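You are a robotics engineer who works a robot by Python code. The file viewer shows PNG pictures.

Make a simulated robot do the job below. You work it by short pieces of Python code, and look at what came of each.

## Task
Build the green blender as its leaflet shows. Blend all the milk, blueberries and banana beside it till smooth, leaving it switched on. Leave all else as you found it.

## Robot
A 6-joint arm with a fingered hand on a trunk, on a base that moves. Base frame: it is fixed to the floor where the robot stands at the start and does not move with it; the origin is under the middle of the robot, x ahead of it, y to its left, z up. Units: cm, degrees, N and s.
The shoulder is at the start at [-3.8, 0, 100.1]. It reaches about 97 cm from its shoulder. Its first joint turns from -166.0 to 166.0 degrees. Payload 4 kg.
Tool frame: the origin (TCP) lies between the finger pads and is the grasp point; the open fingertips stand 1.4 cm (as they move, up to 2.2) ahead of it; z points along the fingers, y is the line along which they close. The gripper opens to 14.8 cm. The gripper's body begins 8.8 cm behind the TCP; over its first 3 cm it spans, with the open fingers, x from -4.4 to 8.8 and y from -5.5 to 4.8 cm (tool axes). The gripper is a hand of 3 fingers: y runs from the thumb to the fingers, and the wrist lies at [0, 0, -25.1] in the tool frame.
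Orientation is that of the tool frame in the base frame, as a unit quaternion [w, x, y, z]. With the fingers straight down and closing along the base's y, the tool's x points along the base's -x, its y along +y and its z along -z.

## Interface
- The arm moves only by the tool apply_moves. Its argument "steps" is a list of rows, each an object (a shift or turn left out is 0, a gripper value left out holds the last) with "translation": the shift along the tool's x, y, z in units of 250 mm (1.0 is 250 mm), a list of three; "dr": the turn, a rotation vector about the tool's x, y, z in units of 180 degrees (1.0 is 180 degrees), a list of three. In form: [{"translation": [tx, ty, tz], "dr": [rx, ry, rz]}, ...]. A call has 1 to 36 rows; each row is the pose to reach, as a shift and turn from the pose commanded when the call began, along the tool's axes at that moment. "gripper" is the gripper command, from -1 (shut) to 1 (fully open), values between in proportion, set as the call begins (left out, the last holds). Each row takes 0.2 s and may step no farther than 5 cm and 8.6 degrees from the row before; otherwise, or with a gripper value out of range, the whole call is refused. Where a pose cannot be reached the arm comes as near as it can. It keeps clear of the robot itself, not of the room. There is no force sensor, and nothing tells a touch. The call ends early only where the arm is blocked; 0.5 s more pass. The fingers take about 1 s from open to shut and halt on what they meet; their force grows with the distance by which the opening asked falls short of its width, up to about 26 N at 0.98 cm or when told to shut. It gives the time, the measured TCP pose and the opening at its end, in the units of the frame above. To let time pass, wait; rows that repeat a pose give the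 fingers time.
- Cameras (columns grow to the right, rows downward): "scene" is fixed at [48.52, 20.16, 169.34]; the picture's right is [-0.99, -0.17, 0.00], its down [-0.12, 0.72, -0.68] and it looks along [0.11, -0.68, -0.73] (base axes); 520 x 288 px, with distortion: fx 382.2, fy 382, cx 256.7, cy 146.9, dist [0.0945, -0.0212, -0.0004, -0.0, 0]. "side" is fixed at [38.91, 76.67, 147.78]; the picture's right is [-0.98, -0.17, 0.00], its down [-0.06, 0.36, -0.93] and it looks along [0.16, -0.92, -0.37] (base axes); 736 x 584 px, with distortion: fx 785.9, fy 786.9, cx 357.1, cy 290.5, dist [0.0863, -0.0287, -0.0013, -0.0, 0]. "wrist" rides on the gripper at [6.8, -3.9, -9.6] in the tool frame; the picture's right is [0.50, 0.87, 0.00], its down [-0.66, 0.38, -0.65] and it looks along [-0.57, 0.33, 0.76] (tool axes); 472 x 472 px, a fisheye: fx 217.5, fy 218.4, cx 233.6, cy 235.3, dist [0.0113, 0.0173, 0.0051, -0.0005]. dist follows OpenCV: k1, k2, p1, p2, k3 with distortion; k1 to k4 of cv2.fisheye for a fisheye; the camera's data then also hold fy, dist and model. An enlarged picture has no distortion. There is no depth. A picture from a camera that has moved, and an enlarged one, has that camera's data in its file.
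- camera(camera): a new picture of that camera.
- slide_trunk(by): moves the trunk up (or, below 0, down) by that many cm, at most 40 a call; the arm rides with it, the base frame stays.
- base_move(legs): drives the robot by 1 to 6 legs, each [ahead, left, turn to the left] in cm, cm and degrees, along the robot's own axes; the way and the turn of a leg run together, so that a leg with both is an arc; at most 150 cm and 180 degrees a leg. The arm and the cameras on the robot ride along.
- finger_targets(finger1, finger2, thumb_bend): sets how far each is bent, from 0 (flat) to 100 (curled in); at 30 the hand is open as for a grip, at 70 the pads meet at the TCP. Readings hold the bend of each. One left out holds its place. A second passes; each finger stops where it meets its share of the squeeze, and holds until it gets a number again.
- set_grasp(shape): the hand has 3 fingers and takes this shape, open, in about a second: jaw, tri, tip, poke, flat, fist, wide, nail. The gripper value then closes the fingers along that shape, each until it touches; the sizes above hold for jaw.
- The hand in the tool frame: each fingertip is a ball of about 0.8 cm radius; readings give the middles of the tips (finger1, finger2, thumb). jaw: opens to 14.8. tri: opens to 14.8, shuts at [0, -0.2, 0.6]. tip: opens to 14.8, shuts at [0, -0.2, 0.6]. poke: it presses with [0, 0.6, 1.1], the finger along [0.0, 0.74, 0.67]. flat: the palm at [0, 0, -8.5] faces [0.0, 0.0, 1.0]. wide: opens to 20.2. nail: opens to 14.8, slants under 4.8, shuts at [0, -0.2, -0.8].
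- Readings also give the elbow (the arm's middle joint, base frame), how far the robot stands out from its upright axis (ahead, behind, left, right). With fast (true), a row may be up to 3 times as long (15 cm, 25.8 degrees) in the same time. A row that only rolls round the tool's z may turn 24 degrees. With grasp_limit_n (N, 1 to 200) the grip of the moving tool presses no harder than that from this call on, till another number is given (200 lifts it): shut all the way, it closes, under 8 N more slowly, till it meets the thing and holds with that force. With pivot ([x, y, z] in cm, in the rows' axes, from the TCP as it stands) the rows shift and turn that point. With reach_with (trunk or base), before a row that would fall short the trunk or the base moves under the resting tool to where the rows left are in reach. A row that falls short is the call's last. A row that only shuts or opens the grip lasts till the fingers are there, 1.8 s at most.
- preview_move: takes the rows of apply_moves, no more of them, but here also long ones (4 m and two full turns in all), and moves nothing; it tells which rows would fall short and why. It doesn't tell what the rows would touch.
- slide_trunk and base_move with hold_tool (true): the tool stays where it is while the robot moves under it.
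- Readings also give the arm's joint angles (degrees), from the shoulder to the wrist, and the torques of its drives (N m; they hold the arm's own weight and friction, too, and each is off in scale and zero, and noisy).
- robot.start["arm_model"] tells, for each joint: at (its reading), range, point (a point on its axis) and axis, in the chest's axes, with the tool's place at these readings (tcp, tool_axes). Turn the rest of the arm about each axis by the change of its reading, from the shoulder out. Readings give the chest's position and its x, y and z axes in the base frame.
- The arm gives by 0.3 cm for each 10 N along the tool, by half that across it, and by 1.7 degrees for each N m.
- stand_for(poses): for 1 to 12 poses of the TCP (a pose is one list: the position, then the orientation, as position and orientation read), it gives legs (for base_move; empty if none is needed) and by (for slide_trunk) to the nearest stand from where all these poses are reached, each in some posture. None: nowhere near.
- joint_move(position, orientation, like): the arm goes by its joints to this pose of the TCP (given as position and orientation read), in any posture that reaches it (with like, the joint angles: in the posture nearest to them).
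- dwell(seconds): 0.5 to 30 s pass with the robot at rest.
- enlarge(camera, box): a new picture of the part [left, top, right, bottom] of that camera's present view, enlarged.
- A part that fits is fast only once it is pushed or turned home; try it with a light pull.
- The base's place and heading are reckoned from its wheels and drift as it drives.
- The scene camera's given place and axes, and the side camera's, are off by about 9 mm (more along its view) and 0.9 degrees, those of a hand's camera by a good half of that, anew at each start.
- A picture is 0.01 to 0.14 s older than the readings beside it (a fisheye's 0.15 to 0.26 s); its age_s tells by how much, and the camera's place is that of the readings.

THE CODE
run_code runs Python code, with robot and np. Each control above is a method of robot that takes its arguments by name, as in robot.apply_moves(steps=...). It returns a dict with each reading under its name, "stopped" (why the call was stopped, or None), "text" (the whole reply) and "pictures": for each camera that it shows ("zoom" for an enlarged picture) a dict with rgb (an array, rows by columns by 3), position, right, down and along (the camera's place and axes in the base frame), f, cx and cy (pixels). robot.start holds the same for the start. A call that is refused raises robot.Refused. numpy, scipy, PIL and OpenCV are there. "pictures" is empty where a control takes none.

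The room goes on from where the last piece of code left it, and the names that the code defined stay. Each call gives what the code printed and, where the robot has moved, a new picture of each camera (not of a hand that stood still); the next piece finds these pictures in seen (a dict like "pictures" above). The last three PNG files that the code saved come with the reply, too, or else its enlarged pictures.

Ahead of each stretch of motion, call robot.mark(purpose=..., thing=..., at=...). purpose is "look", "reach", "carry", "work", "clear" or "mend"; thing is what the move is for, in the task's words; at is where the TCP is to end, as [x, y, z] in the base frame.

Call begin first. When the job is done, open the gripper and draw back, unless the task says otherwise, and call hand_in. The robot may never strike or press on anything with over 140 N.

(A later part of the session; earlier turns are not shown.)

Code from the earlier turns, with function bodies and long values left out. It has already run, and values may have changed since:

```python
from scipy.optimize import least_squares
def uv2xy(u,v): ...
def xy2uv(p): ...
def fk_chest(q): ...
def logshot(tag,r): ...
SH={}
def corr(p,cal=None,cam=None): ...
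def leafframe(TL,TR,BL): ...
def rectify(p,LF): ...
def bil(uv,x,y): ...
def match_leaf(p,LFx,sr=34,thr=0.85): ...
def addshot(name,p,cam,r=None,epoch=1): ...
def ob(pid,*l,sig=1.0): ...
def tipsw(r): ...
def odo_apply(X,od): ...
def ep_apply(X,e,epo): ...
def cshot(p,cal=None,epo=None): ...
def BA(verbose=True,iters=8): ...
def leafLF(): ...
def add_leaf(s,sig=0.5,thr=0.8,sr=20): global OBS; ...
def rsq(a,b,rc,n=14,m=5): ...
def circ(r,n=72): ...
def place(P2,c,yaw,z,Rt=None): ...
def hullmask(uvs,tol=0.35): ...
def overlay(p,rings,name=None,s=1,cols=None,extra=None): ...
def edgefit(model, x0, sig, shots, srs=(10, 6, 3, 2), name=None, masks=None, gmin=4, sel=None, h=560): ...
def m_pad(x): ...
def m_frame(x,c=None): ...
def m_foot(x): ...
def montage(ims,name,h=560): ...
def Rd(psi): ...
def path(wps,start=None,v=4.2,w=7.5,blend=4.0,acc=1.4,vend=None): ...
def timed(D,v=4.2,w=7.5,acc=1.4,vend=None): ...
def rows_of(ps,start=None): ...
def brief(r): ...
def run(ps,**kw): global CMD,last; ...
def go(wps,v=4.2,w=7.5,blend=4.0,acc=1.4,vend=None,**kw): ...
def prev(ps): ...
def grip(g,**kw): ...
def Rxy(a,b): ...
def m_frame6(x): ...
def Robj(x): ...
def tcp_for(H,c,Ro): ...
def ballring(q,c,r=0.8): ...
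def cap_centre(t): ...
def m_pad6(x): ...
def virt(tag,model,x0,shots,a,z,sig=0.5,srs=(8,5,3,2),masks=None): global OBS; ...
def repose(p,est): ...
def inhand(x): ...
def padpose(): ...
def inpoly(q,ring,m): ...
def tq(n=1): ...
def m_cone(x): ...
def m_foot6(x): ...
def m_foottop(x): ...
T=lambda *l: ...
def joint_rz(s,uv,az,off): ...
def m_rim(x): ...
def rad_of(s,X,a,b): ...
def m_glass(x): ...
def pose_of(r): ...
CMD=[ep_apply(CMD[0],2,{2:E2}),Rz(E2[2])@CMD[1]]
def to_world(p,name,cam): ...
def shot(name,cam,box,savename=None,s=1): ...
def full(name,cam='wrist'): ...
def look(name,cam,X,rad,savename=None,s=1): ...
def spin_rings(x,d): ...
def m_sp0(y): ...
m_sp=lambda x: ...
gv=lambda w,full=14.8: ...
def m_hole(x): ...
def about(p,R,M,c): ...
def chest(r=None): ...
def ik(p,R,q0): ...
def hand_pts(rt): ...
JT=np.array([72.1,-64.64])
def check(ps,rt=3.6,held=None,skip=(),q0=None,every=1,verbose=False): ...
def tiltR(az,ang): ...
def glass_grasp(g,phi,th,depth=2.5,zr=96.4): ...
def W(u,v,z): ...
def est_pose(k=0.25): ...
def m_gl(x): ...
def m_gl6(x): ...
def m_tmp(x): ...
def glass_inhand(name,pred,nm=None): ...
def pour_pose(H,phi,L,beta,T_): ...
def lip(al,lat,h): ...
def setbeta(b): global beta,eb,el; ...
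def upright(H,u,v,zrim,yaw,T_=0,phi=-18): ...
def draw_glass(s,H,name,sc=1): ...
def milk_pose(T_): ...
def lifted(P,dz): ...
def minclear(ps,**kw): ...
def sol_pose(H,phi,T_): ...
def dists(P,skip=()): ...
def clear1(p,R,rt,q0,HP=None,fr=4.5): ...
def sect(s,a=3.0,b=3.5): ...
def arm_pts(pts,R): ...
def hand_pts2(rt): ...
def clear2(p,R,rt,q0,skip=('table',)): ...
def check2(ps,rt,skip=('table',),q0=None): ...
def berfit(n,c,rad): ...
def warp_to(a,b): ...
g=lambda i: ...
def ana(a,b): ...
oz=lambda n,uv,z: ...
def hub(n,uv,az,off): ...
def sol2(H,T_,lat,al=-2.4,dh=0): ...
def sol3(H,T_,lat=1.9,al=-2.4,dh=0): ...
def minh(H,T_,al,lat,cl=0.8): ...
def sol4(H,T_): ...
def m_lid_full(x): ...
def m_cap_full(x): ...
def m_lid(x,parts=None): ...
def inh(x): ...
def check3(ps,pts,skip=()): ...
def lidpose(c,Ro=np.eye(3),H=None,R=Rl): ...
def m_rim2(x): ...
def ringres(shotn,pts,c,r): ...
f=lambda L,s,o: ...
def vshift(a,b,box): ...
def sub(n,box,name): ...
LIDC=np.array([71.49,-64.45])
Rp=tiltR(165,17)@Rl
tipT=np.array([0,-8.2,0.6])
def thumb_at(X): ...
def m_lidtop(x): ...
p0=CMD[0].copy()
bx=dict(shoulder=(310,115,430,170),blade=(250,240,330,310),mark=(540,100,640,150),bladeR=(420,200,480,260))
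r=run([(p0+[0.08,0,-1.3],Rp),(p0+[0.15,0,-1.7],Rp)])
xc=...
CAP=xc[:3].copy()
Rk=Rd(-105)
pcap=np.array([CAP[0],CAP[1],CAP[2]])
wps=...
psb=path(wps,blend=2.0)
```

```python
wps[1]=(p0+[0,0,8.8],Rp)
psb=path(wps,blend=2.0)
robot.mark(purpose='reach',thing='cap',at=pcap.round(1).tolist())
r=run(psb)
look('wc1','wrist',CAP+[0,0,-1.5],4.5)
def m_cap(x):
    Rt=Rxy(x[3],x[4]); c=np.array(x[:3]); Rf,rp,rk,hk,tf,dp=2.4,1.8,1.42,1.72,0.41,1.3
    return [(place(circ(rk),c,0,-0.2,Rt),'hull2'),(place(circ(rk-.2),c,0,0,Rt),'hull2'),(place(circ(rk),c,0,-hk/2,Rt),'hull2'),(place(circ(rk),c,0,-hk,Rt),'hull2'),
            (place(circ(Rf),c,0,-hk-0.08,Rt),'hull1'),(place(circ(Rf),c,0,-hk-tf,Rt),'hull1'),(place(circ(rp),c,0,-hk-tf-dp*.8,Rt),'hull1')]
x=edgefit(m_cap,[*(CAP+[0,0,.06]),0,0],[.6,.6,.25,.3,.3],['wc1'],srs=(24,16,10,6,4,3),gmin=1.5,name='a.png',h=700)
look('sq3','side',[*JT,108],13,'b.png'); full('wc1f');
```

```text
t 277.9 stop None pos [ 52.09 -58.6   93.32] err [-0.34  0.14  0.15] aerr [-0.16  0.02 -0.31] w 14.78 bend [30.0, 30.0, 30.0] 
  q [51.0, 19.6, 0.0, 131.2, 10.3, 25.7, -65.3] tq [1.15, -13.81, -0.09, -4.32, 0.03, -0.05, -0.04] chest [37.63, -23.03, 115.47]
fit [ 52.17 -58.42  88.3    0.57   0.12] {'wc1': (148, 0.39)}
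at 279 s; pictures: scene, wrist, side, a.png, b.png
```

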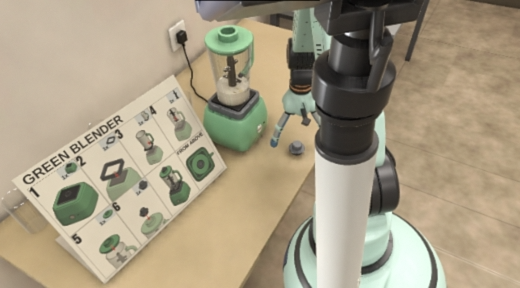

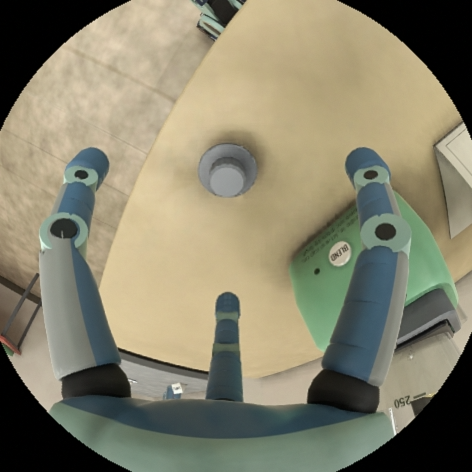

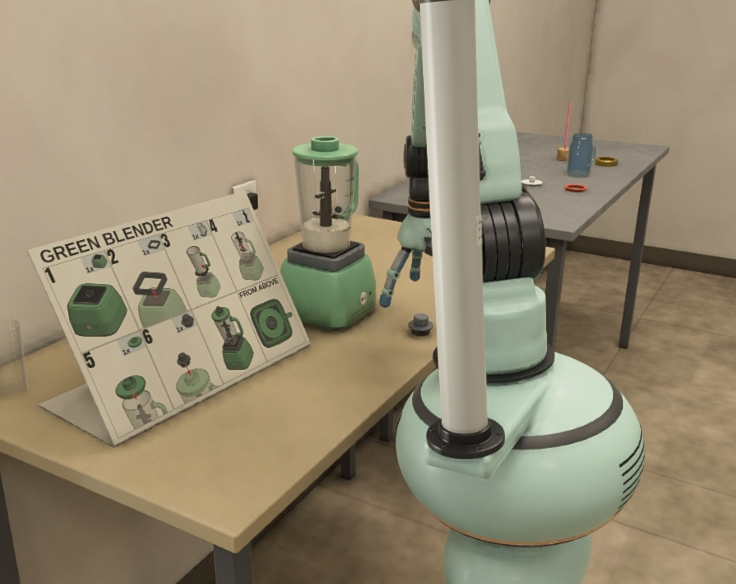

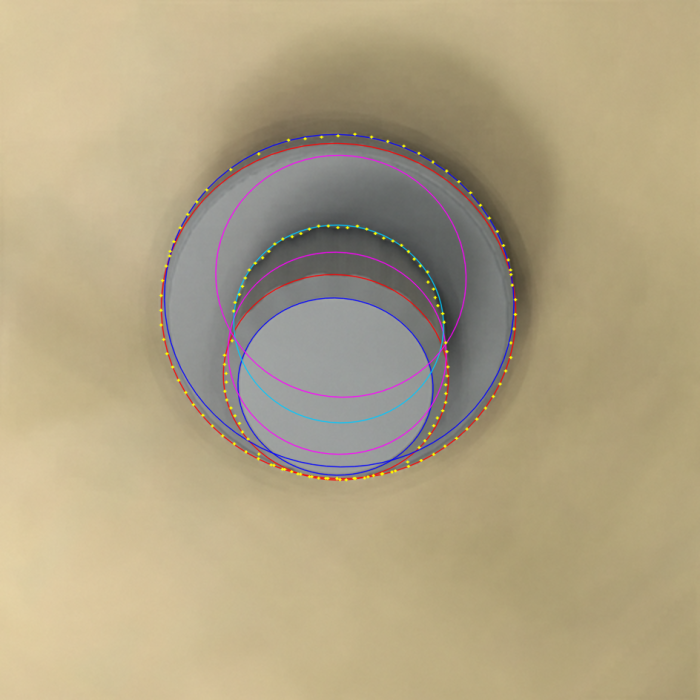

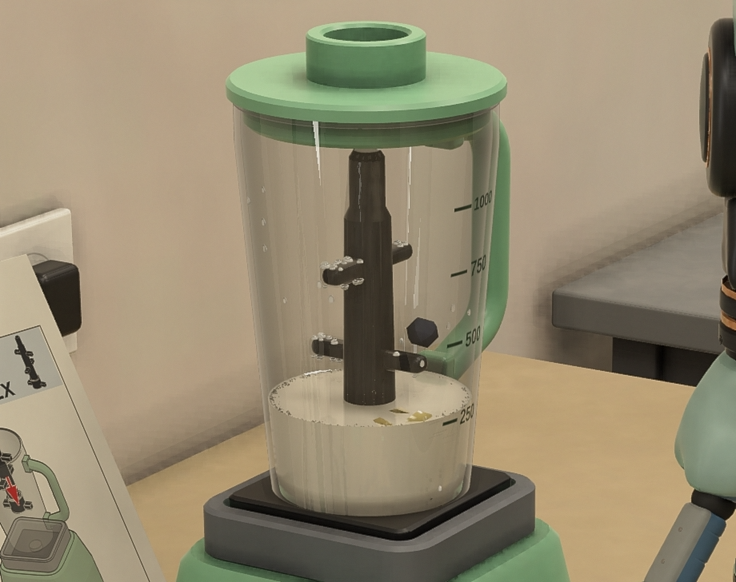

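```python
look('w_btn','wrist',[64.0,-61.9,89.7],4,'c.png')
pcap=np.array([52.25,-58.46,88.25])
ps=path([(pcap,Rk)],v=1.6,vend=(0.6,0.8))
r=run(ps,gripper=gv(5.0)); print(r['fingertips'])
r=grip(-1,grasp_limit_n=22); print(r['fingertips'])
shot('wc2','wrist',[170,150,290,270])
x=edgefit(m_cap,[52.2,-58.45,88.3,0,0],[.4,.4,.25,2,2],['wc2'],srs=(16,10,6,4,3),gmin=1.5,name='a.png',h=700)
look('sc2','side',CAP+[0,0,0],6,'b.png')
```

```text
t 280.6 stop None pos [ 52.08 -58.37  88.42] err [-0.17  0.09  0.17] aerr [-0.16  0.02 -0.31] w 7.61 bend [52.0, 52.0, 47.0] 
  q [50.4, 27.1, 0.0, 132.0, 14.7, 17.5, -69.3] tq [1.15, -15.15, 0.03, -3.08, 0.02, -0.01, -0.03] chest [37.63, -23.03, 115.47]
[[3.61, 2.07, 0.62], [-3.48, 1.97, 0.58], [0.04, -5.11, 0.54]]
t 282.4 stop None pos [ 52.09 -58.37  88.43] err [-0.16  0.09  0.18] aerr [-0.16  0.02 -0.31] w 2.49 bend [66.0, 66.0, 62.0] 
  q [50.3, 27.1, 0.0, 132.0, 14.7, 17.6, -69.4] tq [0.93, -14.1, -0.02, -3.6, -0.02, 0.01, -0.01] chest [37.63, -23.03, 115.47]
[[1.44, 0.78, 0.58], [-1.35, 0.92, 0.52], [0.01, -2.18, 0.47]]
fit [ 51.83 -58.46  88.43  -0.11   0.13] {'wc2': (110, 0.53)}
at 283 s; pictures: scene, wrist, side, c.png, a.png, b.png
```

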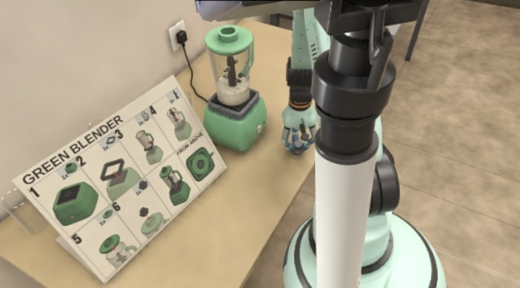

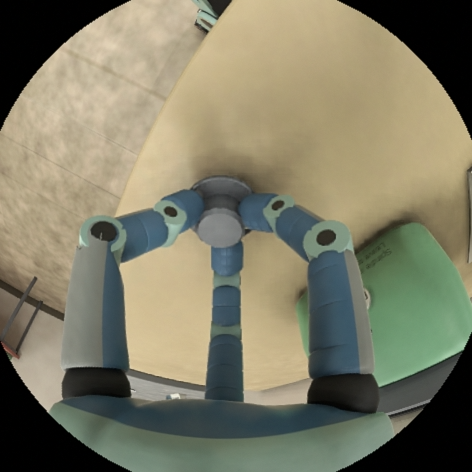

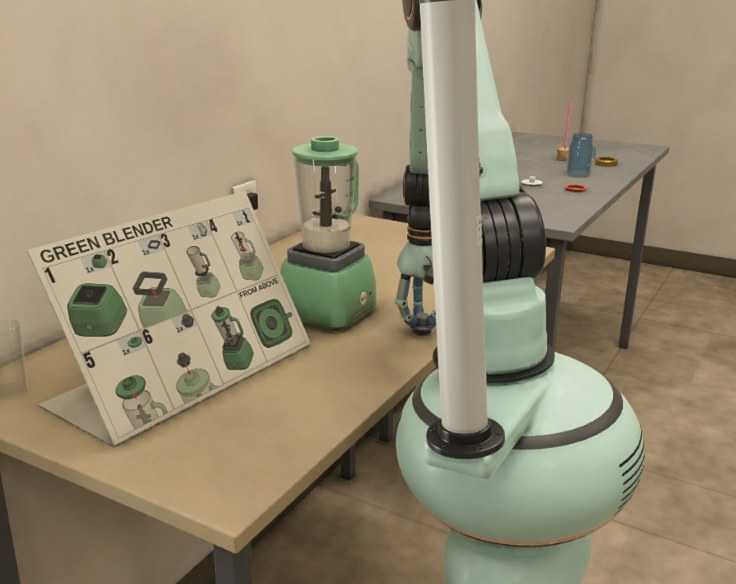

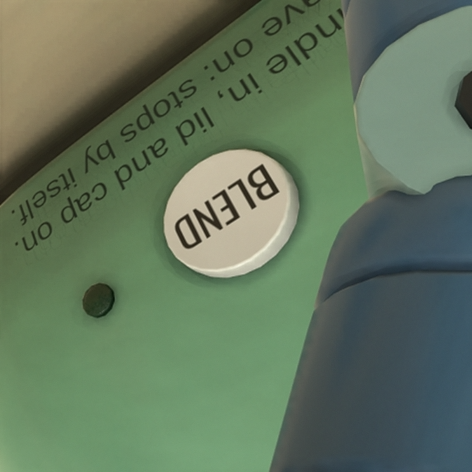

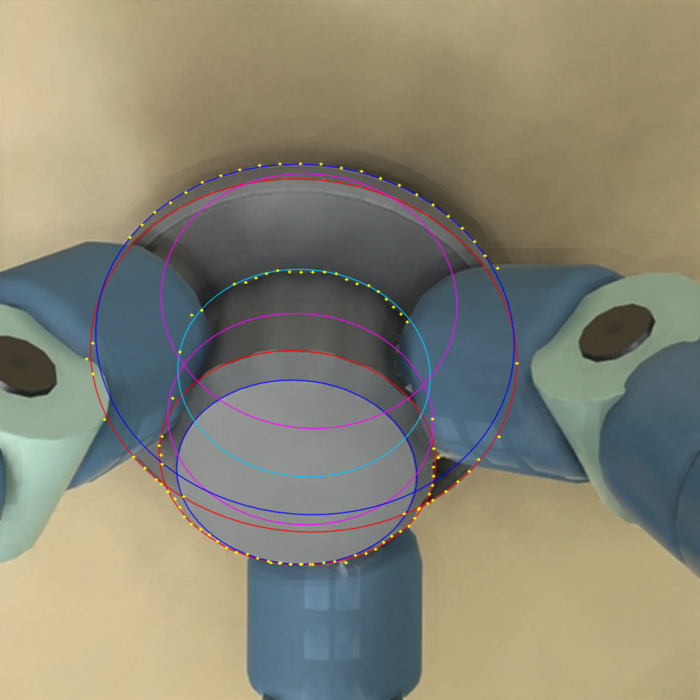

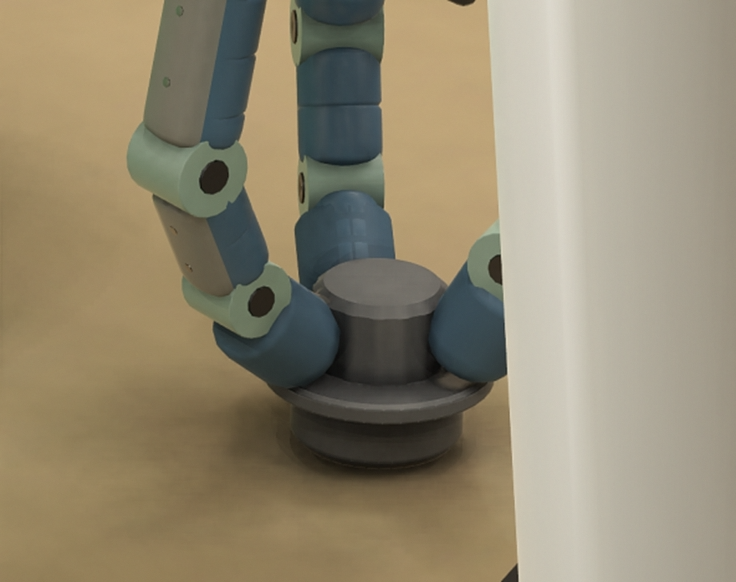

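```python
Hc=inh([x[0],x[1],x[2],0,0]); print(Hc[0])
ph=lidpose([*LIDC,123.3],H=Hc,R=Rk)
wps=[(CMD[0]+[0.3,0,6],Rk),(np.array([56,-59.8,119]),Rk),(np.array([66,-62.8,126.5]),Rk),(ph[0]+[0,0,1.8],Rk),ph]
psb=path(wps,vend=(0.8,0.8)); check2(psb,2.2)
for p,R in psb[7:]: print(p.round(1),round(np.linalg.norm(p[:2]-LIDC),1),end='; ')
print(prev(psb))
```

```text
[-0.13 -0.36 -0.13]
16 {} [ 34.  -1.   0.  75.   3.  19. -68.] [ 50.  26.   0. 132.  14.  85. -39.]
[ 55.4 -59.6 114.7] 16.8; [ 56.6 -60.  118.5] 15.5; [ 59.3 -60.8 121.5] 12.8; [ 62.4 -61.7 123.8] 9.5; [ 65.8 -62.7 125.8] 5.9; [ 69.3 -63.7 125.6] 2.3; [ 71.6 -64.3 124.9] 0.1; [ 71.9 -64.4 123.8] 0.4; [ 71.9 -64.4 123.2] 0.4; every row is in reach
fingertips at the last pose, as now bent (base frame): [[73.2, -63.0, 122.9], [72.5, -65.7, 122.9], [69.9, -63.6, 122.9]]
None
at 283 s; pictures: scene, wrist, side
```

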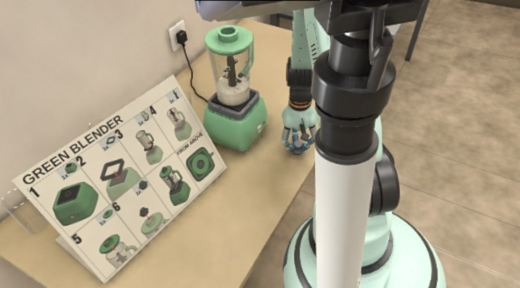

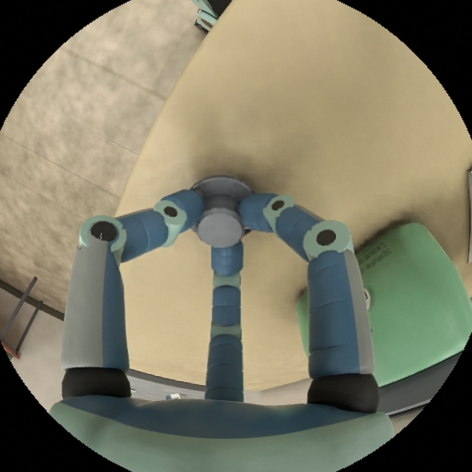

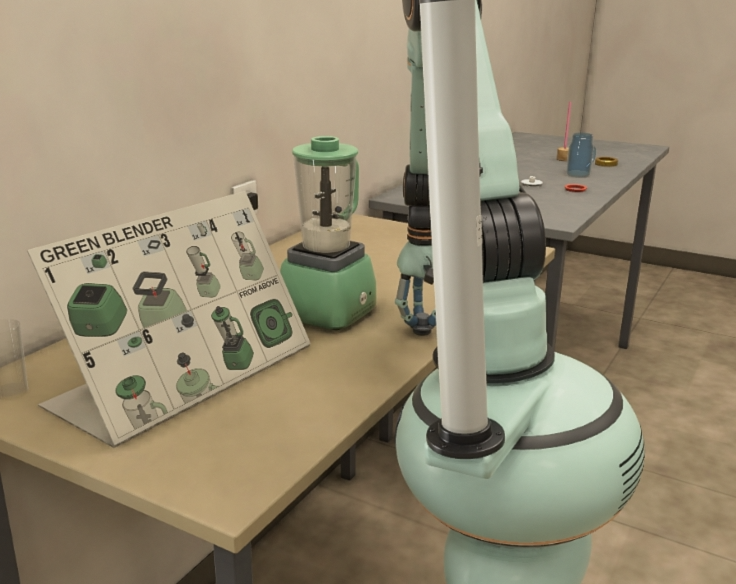

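```python
robot.mark(purpose='carry',thing='cap',at=lidpose([*LIDC,121.2],H=Hc,R=Rk)[0].round(1).tolist())
r=run(psb)
look('sk1','side',[*JT,120.5],5.5); look('ck1','scene',[*JT,119],7); shot('wk1','wrist',[135,100,325,290])
montage([SH['sk1']['rgb'],SH['wk1']['rgb']],'a.png',h=680); montage([SH['ck1']['rgb']],'b.png',h=700)
```

```text
t 286.7 stop None pos [ 71.65 -63.92 123.55] err [-0.22  0.5   0.38] aerr [-0.16  0.02 -0.31] w 2.55 bend [66.0, 66.0, 61.0] 
  q [33.6, 14.6, 0.0, 77.9, 3.1, 82.6, -39.0] tq [1.2, -16.13, -0.03, -7.83, 0.08, -0.03, -0.12] chest [37.63, -23.02, 115.47]
at 287 s; pictures: scene, wrist, side, a.png, b.png
```

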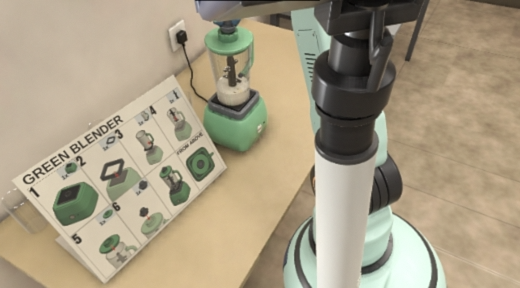

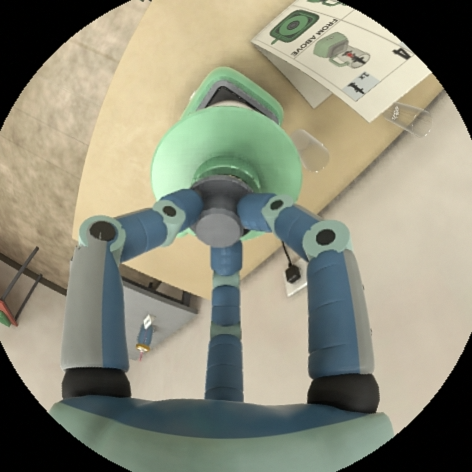

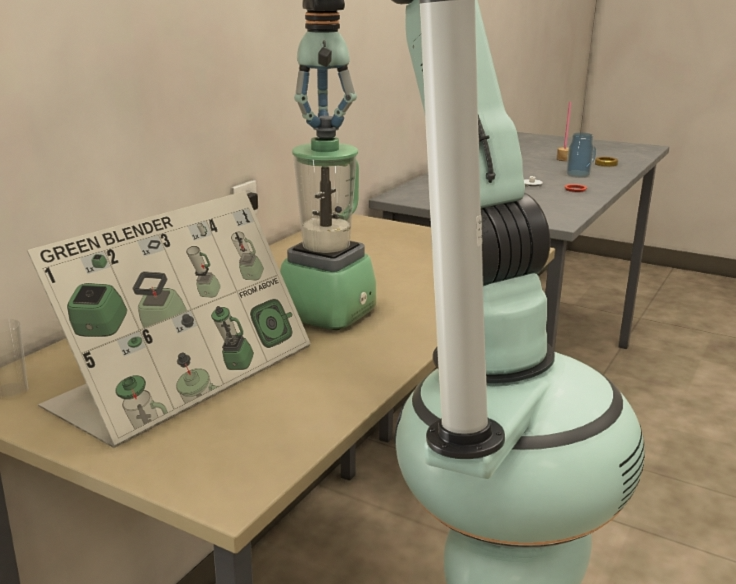

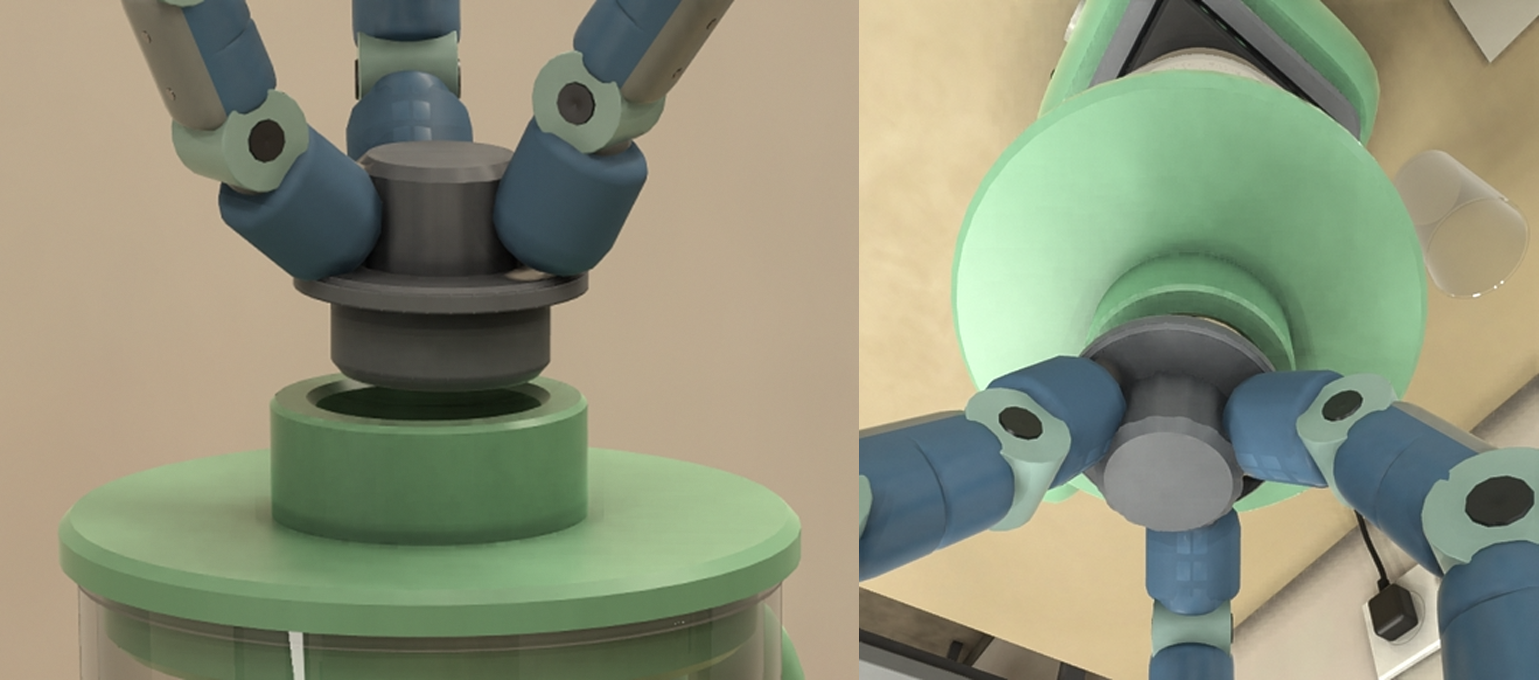

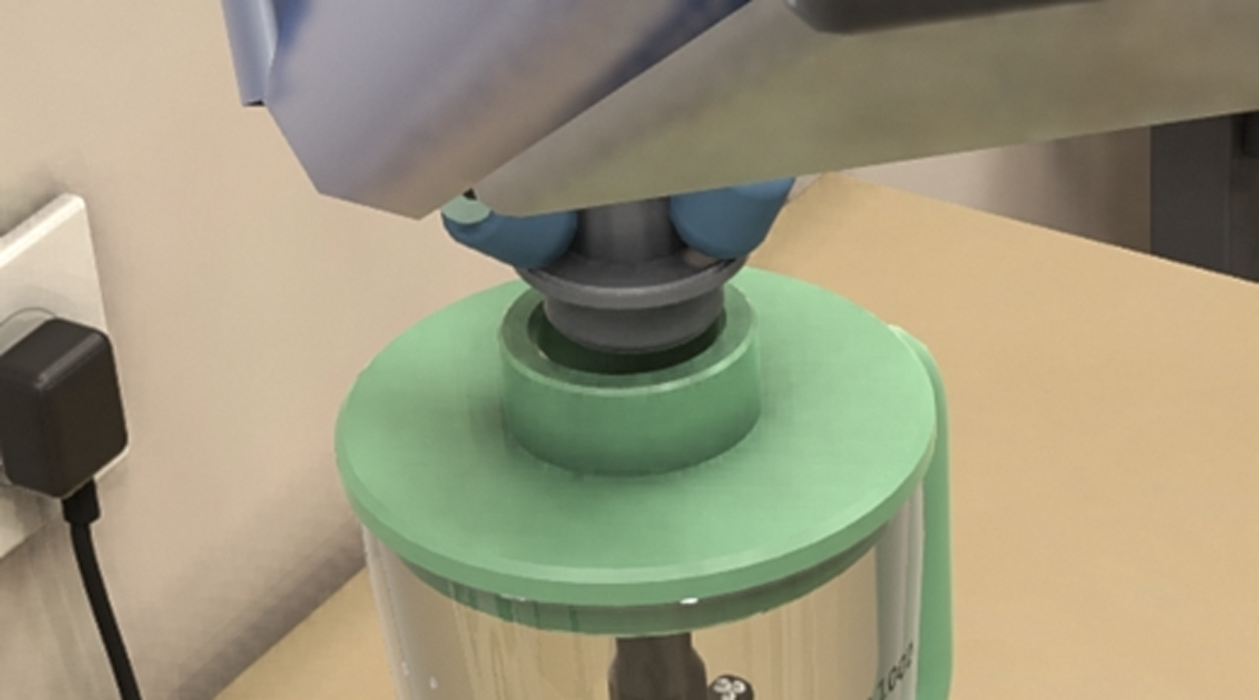

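```python
k1=680/SH['sk1']['rgb'].shape[0]; k2=700/SH['ck1']['rgb'].shape[0]
F=lambda L,k:[(a/k,b/k) for a,b in L]
so=least_squares(lambda c:np.r_[ringres('sk1',F([(294,288),(588,285),(441,313)],k1),c,2.42),ringres('ck1',F([(630,307),(560,297),(710,288),(515,262)],k2),c,2.42)],[71.9,-64.5,121.5]); cF=so.x; print('flange bottom',cF,so.fun.round(1))
so=least_squares(lambda c:np.r_[ringres('sk1',F([(271,409),(588,406),(430,436)],k1),c,2.62),ringres('ck1',F([(499,338),(757,328),(630,396),(550,386),(710,377)],k2),c,2.62)],[72,-64.6,119.3]); cB=so.x; print('boss',cB,so.fun.round(1),cB-cF)
pe,Re=est_pose(); c0=pe+Re@Hc[0]
xk=edgefit(lambda x:[m_cap(x)[i] for i in (0,1,3,4,5)],[*c0,0,0],[.3,.3,.15,1,1],['wk1'],srs=(6,4,3,2),gmin=1.5,name='a.png',h=600)
xw=edgefit(lambda x:[m_lid([*x,0,0])[i] for i in (4,5)],[71.5,-64.3,119.2],[.5,.5,.3],['wk1'],srs=(10,6,4,3,2),gmin=3,name='b.png',h=600,masks={'wk1':lambda u:u[1]<260})
print(xw-xk[:3])
```

```text
flange bottom [ 71.8  -64.48 121.42] [-0.9 -1.5  0.3  0.8 -0.1  0.6 -1.8]
boss [ 72.07 -64.71 119.43] [-0.2 -0.6  0.2 -0.9 -0.1  0.2 -0.1  0.2] [ 0.27 -0.23 -1.99]
fit [ 71.41 -64.49 123.39   1.16   0.94] {'wk1': (71, 0.71)}
fit [ 71.57 -64.46 119.01] {'wk1': (16, 0.43)}
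[ 0.16  0.03 -4.38]
at 287 s; pictures: a.png, b.png
```

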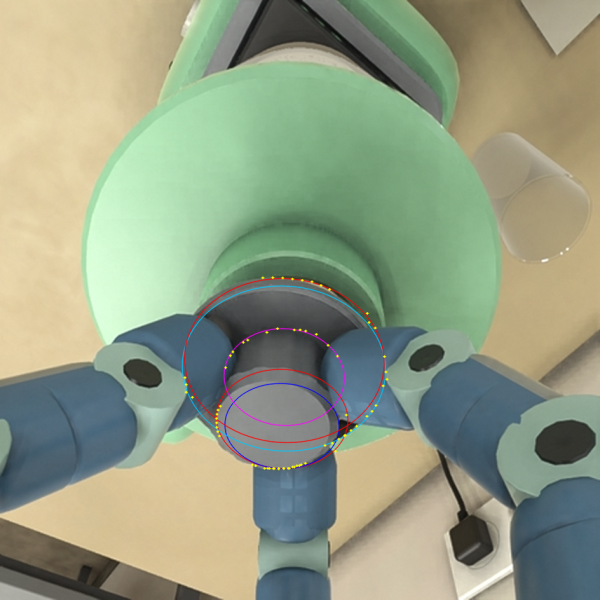

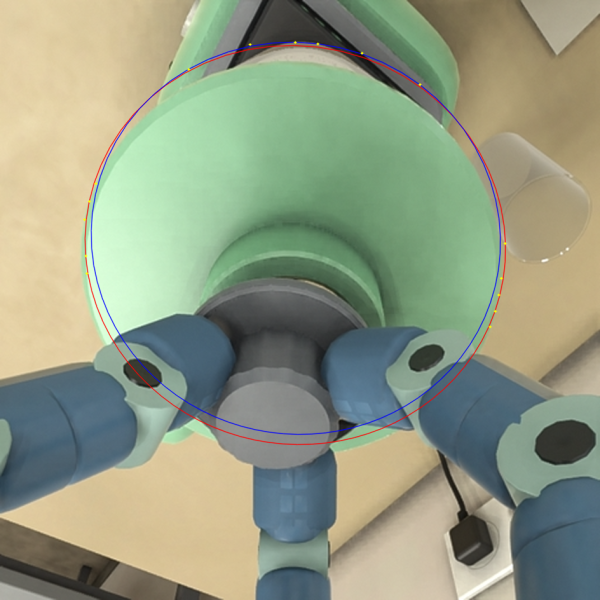

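```python
k=600/472
L1=F([(82,262),(100,178),(492,325),(480,178),(500,255)],k); L2=F([(160,103),(230,70),(295,62),(360,72),(430,113)],k)
for zt in (119.0,119.2):
    so=least_squares(lambda c:np.r_[ringres('wk1',L1,[*c,zt-1.95],6.1),ringres('wk1',L2,[*c,zt-2.48],6.1)],[71.5,-64.7]); wl_=so.x; print(zt,wl_,so.fun.round(1))
C1=F([(200,315),(240,287),(285,278),(330,290),(365,322)],k)
so=least_squares(lambda c:ringres('wk1',C1,[*c,c0[2]-2.13],2.42),[71.4,-64.4]); print(so.x,so.fun.round(1),c0,wl_-so.x)
```

```text
119.0 [ 71.6  -64.83] [ 3.1  1.3  3.3  0.7  0.8  0.9 -1.3 -1.4  0.3  0.4]
119.2 [ 71.59 -64.82] [ 1.2  0.2  1.4  0.1 -0.5  0.7 -1.  -0.9  0.8  0.6]
[ 71.36 -64.54] [-1.  -0.5  1.5  0.8 -1.7] [ 71.43 -64.32 123.4 ] [ 0.23 -0.28]
at 287 s; pictures: none, as the robot has not moved
```

```python
pk=CMD[0]+[0.25,-0.25,0]; zs=CMD[0][2]-1.87; print(zs)
robot.mark(purpose='work',thing='cap',at=[round(pk[0],1),round(pk[1],1),round(zs-0.8,1)])
r=run([(pk+[0,0,-d],Rk) for d in (0.15,0.45,0.8,1.2,1.55,1.85)]); print(r['fingertips'])
look('sk2','side',[*JT,120.5],5.5); look('ck2','scene',[*JT,119],7)
montage([SH['sk2']['rgb'],SH['ck2']['rgb'][:,100:420]],'a.png',h=640)
```

```text
121.29847634209862
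t 288.6 stop None pos [ 71.89 -64.33 121.78] err [-0.24  0.34  0.46] aerr [-0.09 -0.07 -0.31] w 2.56 bend [66.0, 66.0, 61.0] 
  q [33.4, 15.4, 0.0, 79.5, 3.1, 80.1, -39.0] tq [0.45, -14.72, 0.1, -6.75, -0.02, 0.08, 0.0] chest [37.62, -23.02, 115.48]
[[1.42, 0.86, 0.45], [-1.43, 0.82, 0.5], [-0.04, -2.27, 0.49]]
at 289 s; pictures: scene, wrist, side, a.png
```

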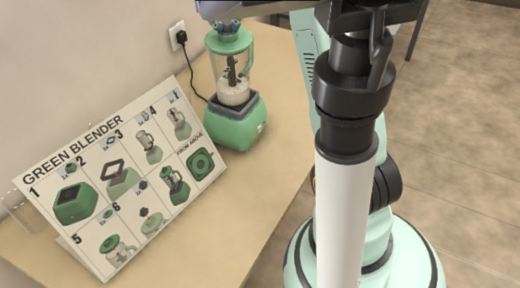

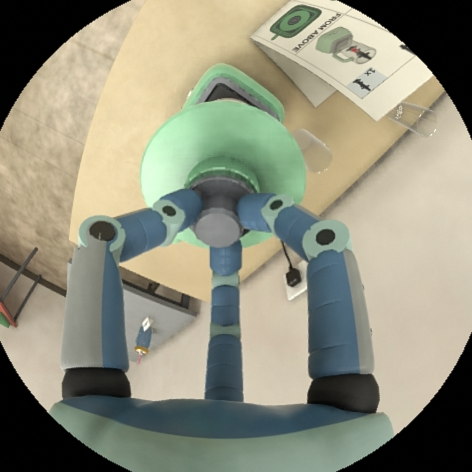

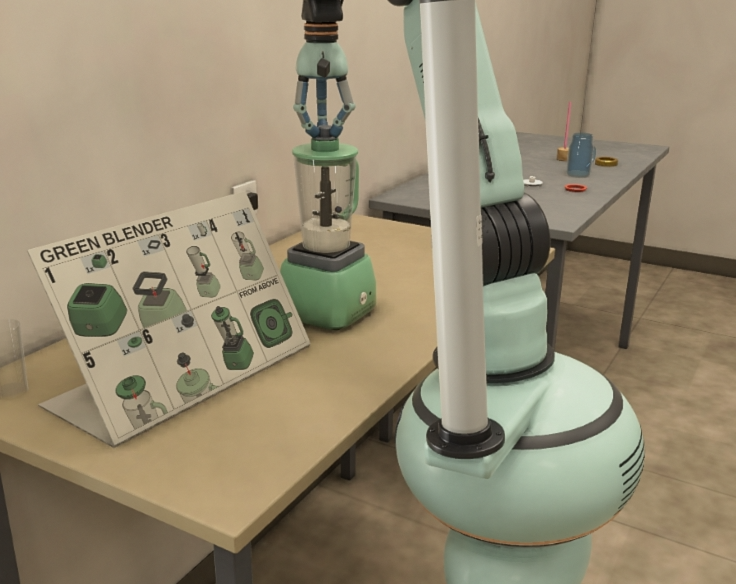

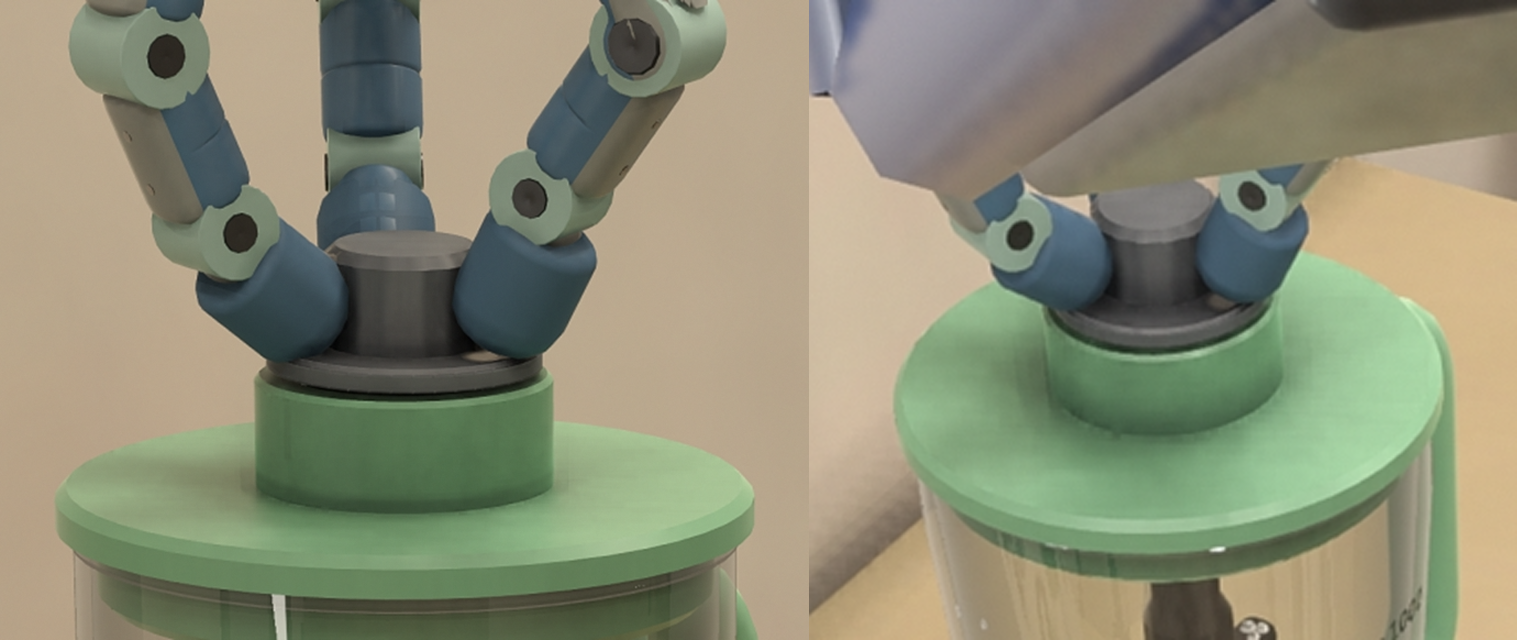

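```python
pk=CMD[0].copy()
r=run([(pk+[0.03*d,-0.05*d,-d],Rk) for d in (0.35,0.7,1.0,1.0)]); print(r['fingertips'])
look('sk3','side',[*JT,120.5],5.5)
dz=vshift('sk2','sk3',(310,320,430,352))[1]/52; print('cap sank',dz)
if dz>0.05:
    r=run([(pk+[0,0,d],Rk) for d in (-0.55,-0.15,0.15)])
look('sk4','side',[*JT,120.5],5.5); print(vshift('sk2','sk4',(310,320,430,352))/52,vshift('sk2','sk4',(250,490,480,550))/52)
montage([SH[n]['rgb'][150:450,180:560] for n in('sk2','sk3','sk4')],'a.png',h=410)
```

```text
t 289.5 stop None pos [ 71.76 -64.29 121.49] err [-0.4   0.43  1.17] aerr [-0.34 -0.12 -0.31] w 2.64 bend [66.0, 66.0, 61.0] 
  q [33.4, 15.4, 0.0, 80.0, 3.0, 79.5, -39.0] tq [1.23, -3.68, -0.05, 2.22, -0.29, 0.77, -0.05] chest [37.54, -22.87, 115.56]
[[1.42, 0.86, 0.45], [-1.43, 0.82, 0.5], [-0.03, -2.17, 0.44]]
cap sank 0.11933072905896441
t 290.3 stop None pos [ 71.93 -64.39 121.69] err [-0.2   0.28  0.22] aerr [-0.07  0.09 -0.15] w 2.62 bend [66.0, 66.0, 61.0] 
  q [33.5, 15.6, 0.0, 79.4, 3.1, 80.2, -39.0] tq [1.42, -16.18, -0.03, -9.37, -0.04, -0.36, -0.07] chest [37.66, -22.91, 115.5]
[-0.02  0.09] [ 0.   -0.01]
at 290 s; pictures: scene, wrist, side, a.png
```

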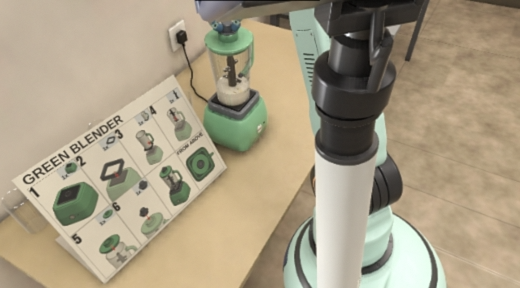

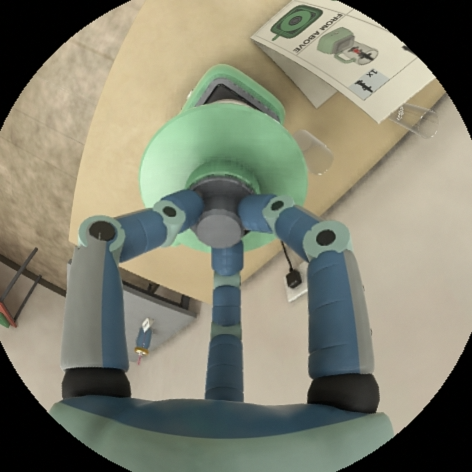

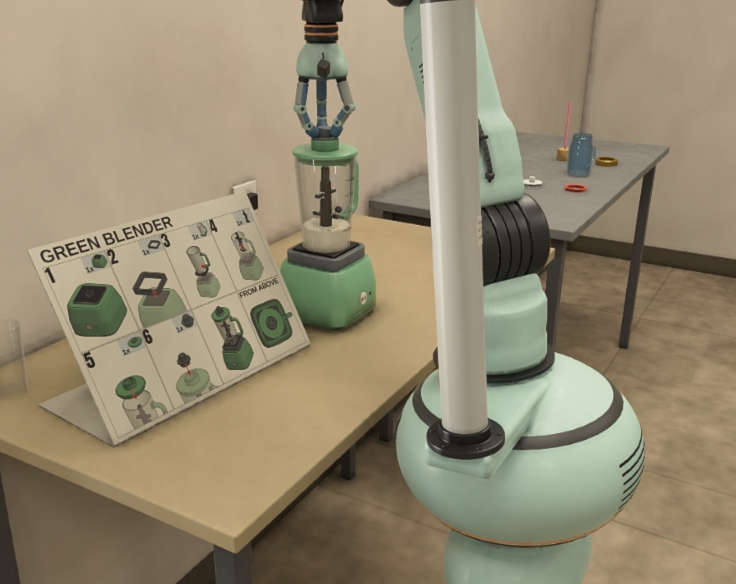

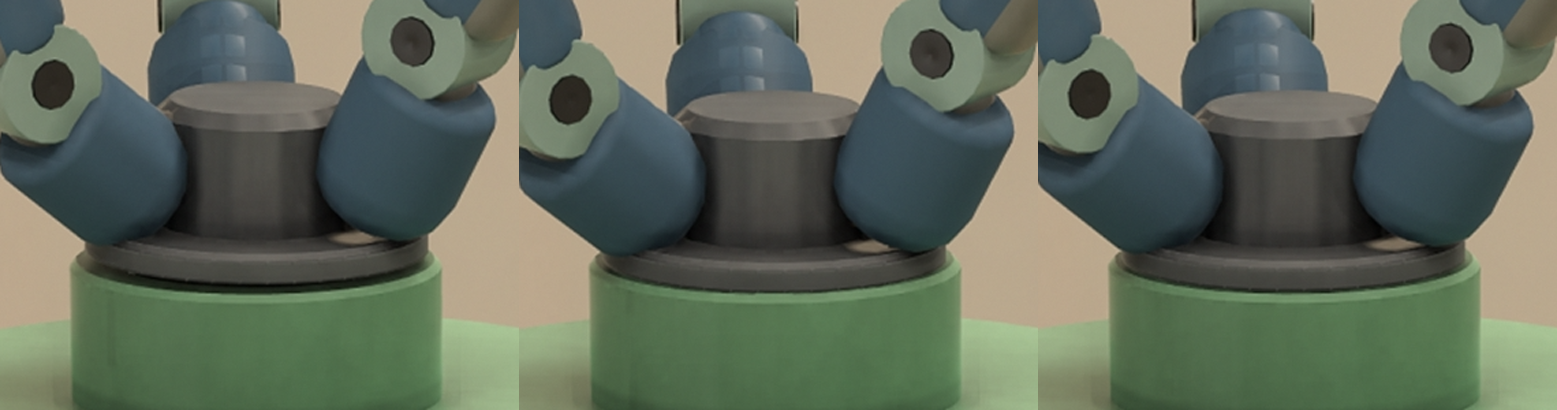

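```python
r=run([(pk+[0,0,0.42],Rk)])
look('sk5','side',[*JT,120.5],5.5); print(vshift('sk4','sk5',(310,320,430,352))/52,vshift('sk4','sk5',(250,490,480,550))/52)
montage([SH[n]['rgb'][150:450,180:560] for n in('sk4','sk5')],'a.png',h=500)
# button: measure and plan
look('s_btn','side',[64.0,-61.9,89.7],3); look('c_btn','scene',[64.0,-61.9,89.7],3.5)
montage([SH[n]['rgb'] for n in('s_btn','c_btn','w_btn')],'b.png',h=400)
```

```text
t 291.0 stop None pos [ 71.77 -64.46 121.89] err [-0.36  0.21  0.15] aerr [-0.18 -0.14 -0.24] w 2.62 bend [66.0, 66.0, 61.0] 
  q [33.6, 15.4, 0.0, 79.1, 3.1, 80.5, -39.1] tq [1.75, -16.14, -0.12, -7.75, -0.2, -0.02, -0.08] chest [37.68, -22.92, 115.52]
[ 0.03 -0.38] [-0.    0.01]
at 294 s; pictures: scene, wrist, side, a.png, b.png
```

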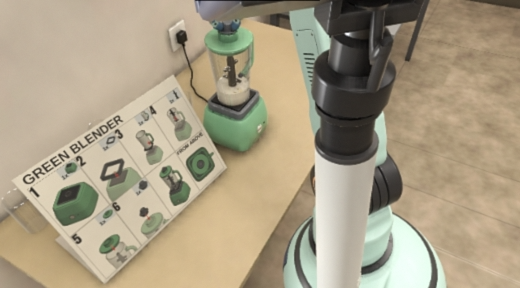

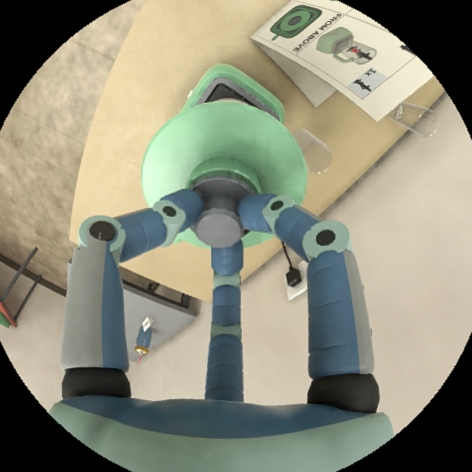

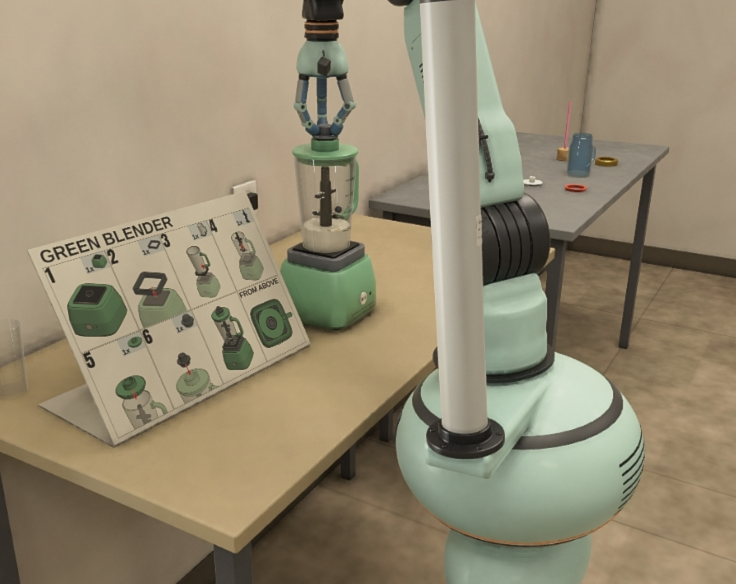

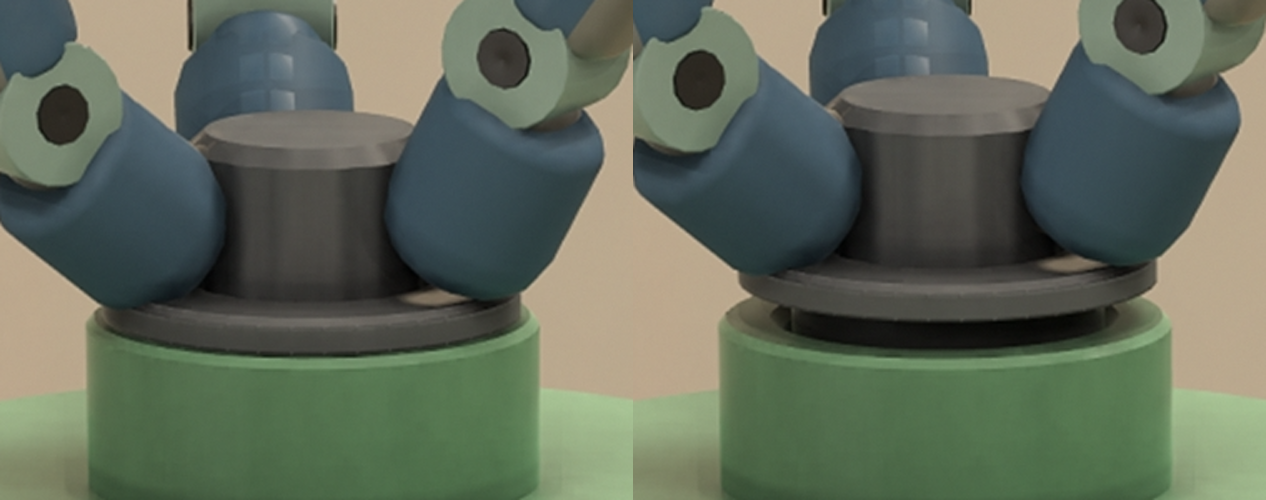

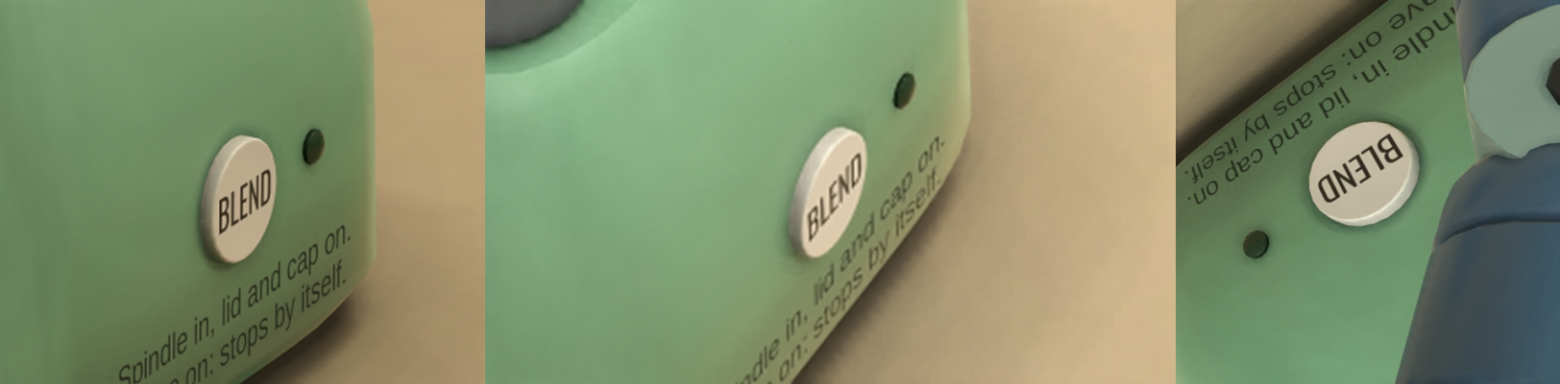

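```python
robot.mark(purpose='work',thing='cap',at=(pk+[0,0,-1]).round(1).tolist())
r=run([(pk+[0,0,d],Rk) for d in (0.9,1.4,1.65,1.65,1.3,0.85,0.4,0.05,-0.1)]); 
look('sk6','side',[*JT,120.5],5.5); print('vs first touch',vshift('sk2','sk6',(310,320,430,352))/52)
r=run([(pk+[0.03*d,-0.05*d,-d],Rk) for d in (0.45,0.8,1.05,1.05)])
look('sk7','side',[*JT,120.5],5.5); print('pressed',vshift('sk2','sk7',(310,320,430,352))/52)
r=run([(pk+[0,0,d],Rk) for d in (-0.6,-0.2,0.1)])
look('sk8','side',[*JT,120.5],5.5); print('light pull',vshift('sk2','sk8',(310,320,430,352))/52)
montage([SH[n]['rgb'][150:450,180:560] for n in('sk6','sk7','sk8')],'a.png',h=410)
```

```text
t 295.9 stop None pos [ 71.94 -64.48 121.66] err [-0.19  0.19  0.44] aerr [-0.18 -0.14 -0.24] w 2.58 bend [66.0, 66.0, 61.0] 
  q [33.5, 15.5, 0.0, 79.5, 3.1, 80.1, -39.1] tq [1.89, -13.83, -0.03, -6.25, -0.35, 0.05, -0.1] chest [37.68, -22.9, 115.53]
vs first touch [ 0.01 -0.01]
t 297.1 stop None pos [ 71.85 -64.4  121.62] err [-0.31  0.32  1.35] aerr [-0.48  0.06 -0.31] w 2.64 bend [66.0, 66.0, 61.0] 
  q [33.4, 15.7, 0.0, 79.5, 3.0, 79.7, -39.0] tq [1.31, -3.27, -0.09, -0.24, -0.24, -0.33, -0.05] chest [37.48, -22.86, 115.44]
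pressed [-0.03  0.12]
t 298.9 stop None pos [ 71.9 -64.4 121.6] err [-0.23  0.27  0.18] aerr [-0.16  0.02 -0.31] w 2.55 bend [66.0, 66.0, 61.0] 
  q [33.5, 15.5, 0.0, 79.5, 3.1, 80.1, -39.0] tq [1.24, -17.58, 0.05, -9.17, 0.04, -0.26, -0.08] chest [37.8, -23.0, 115.54]
light pull [-0.02  0.1 ]
at 299 s; pictures: scene, wrist, side, a.png
```

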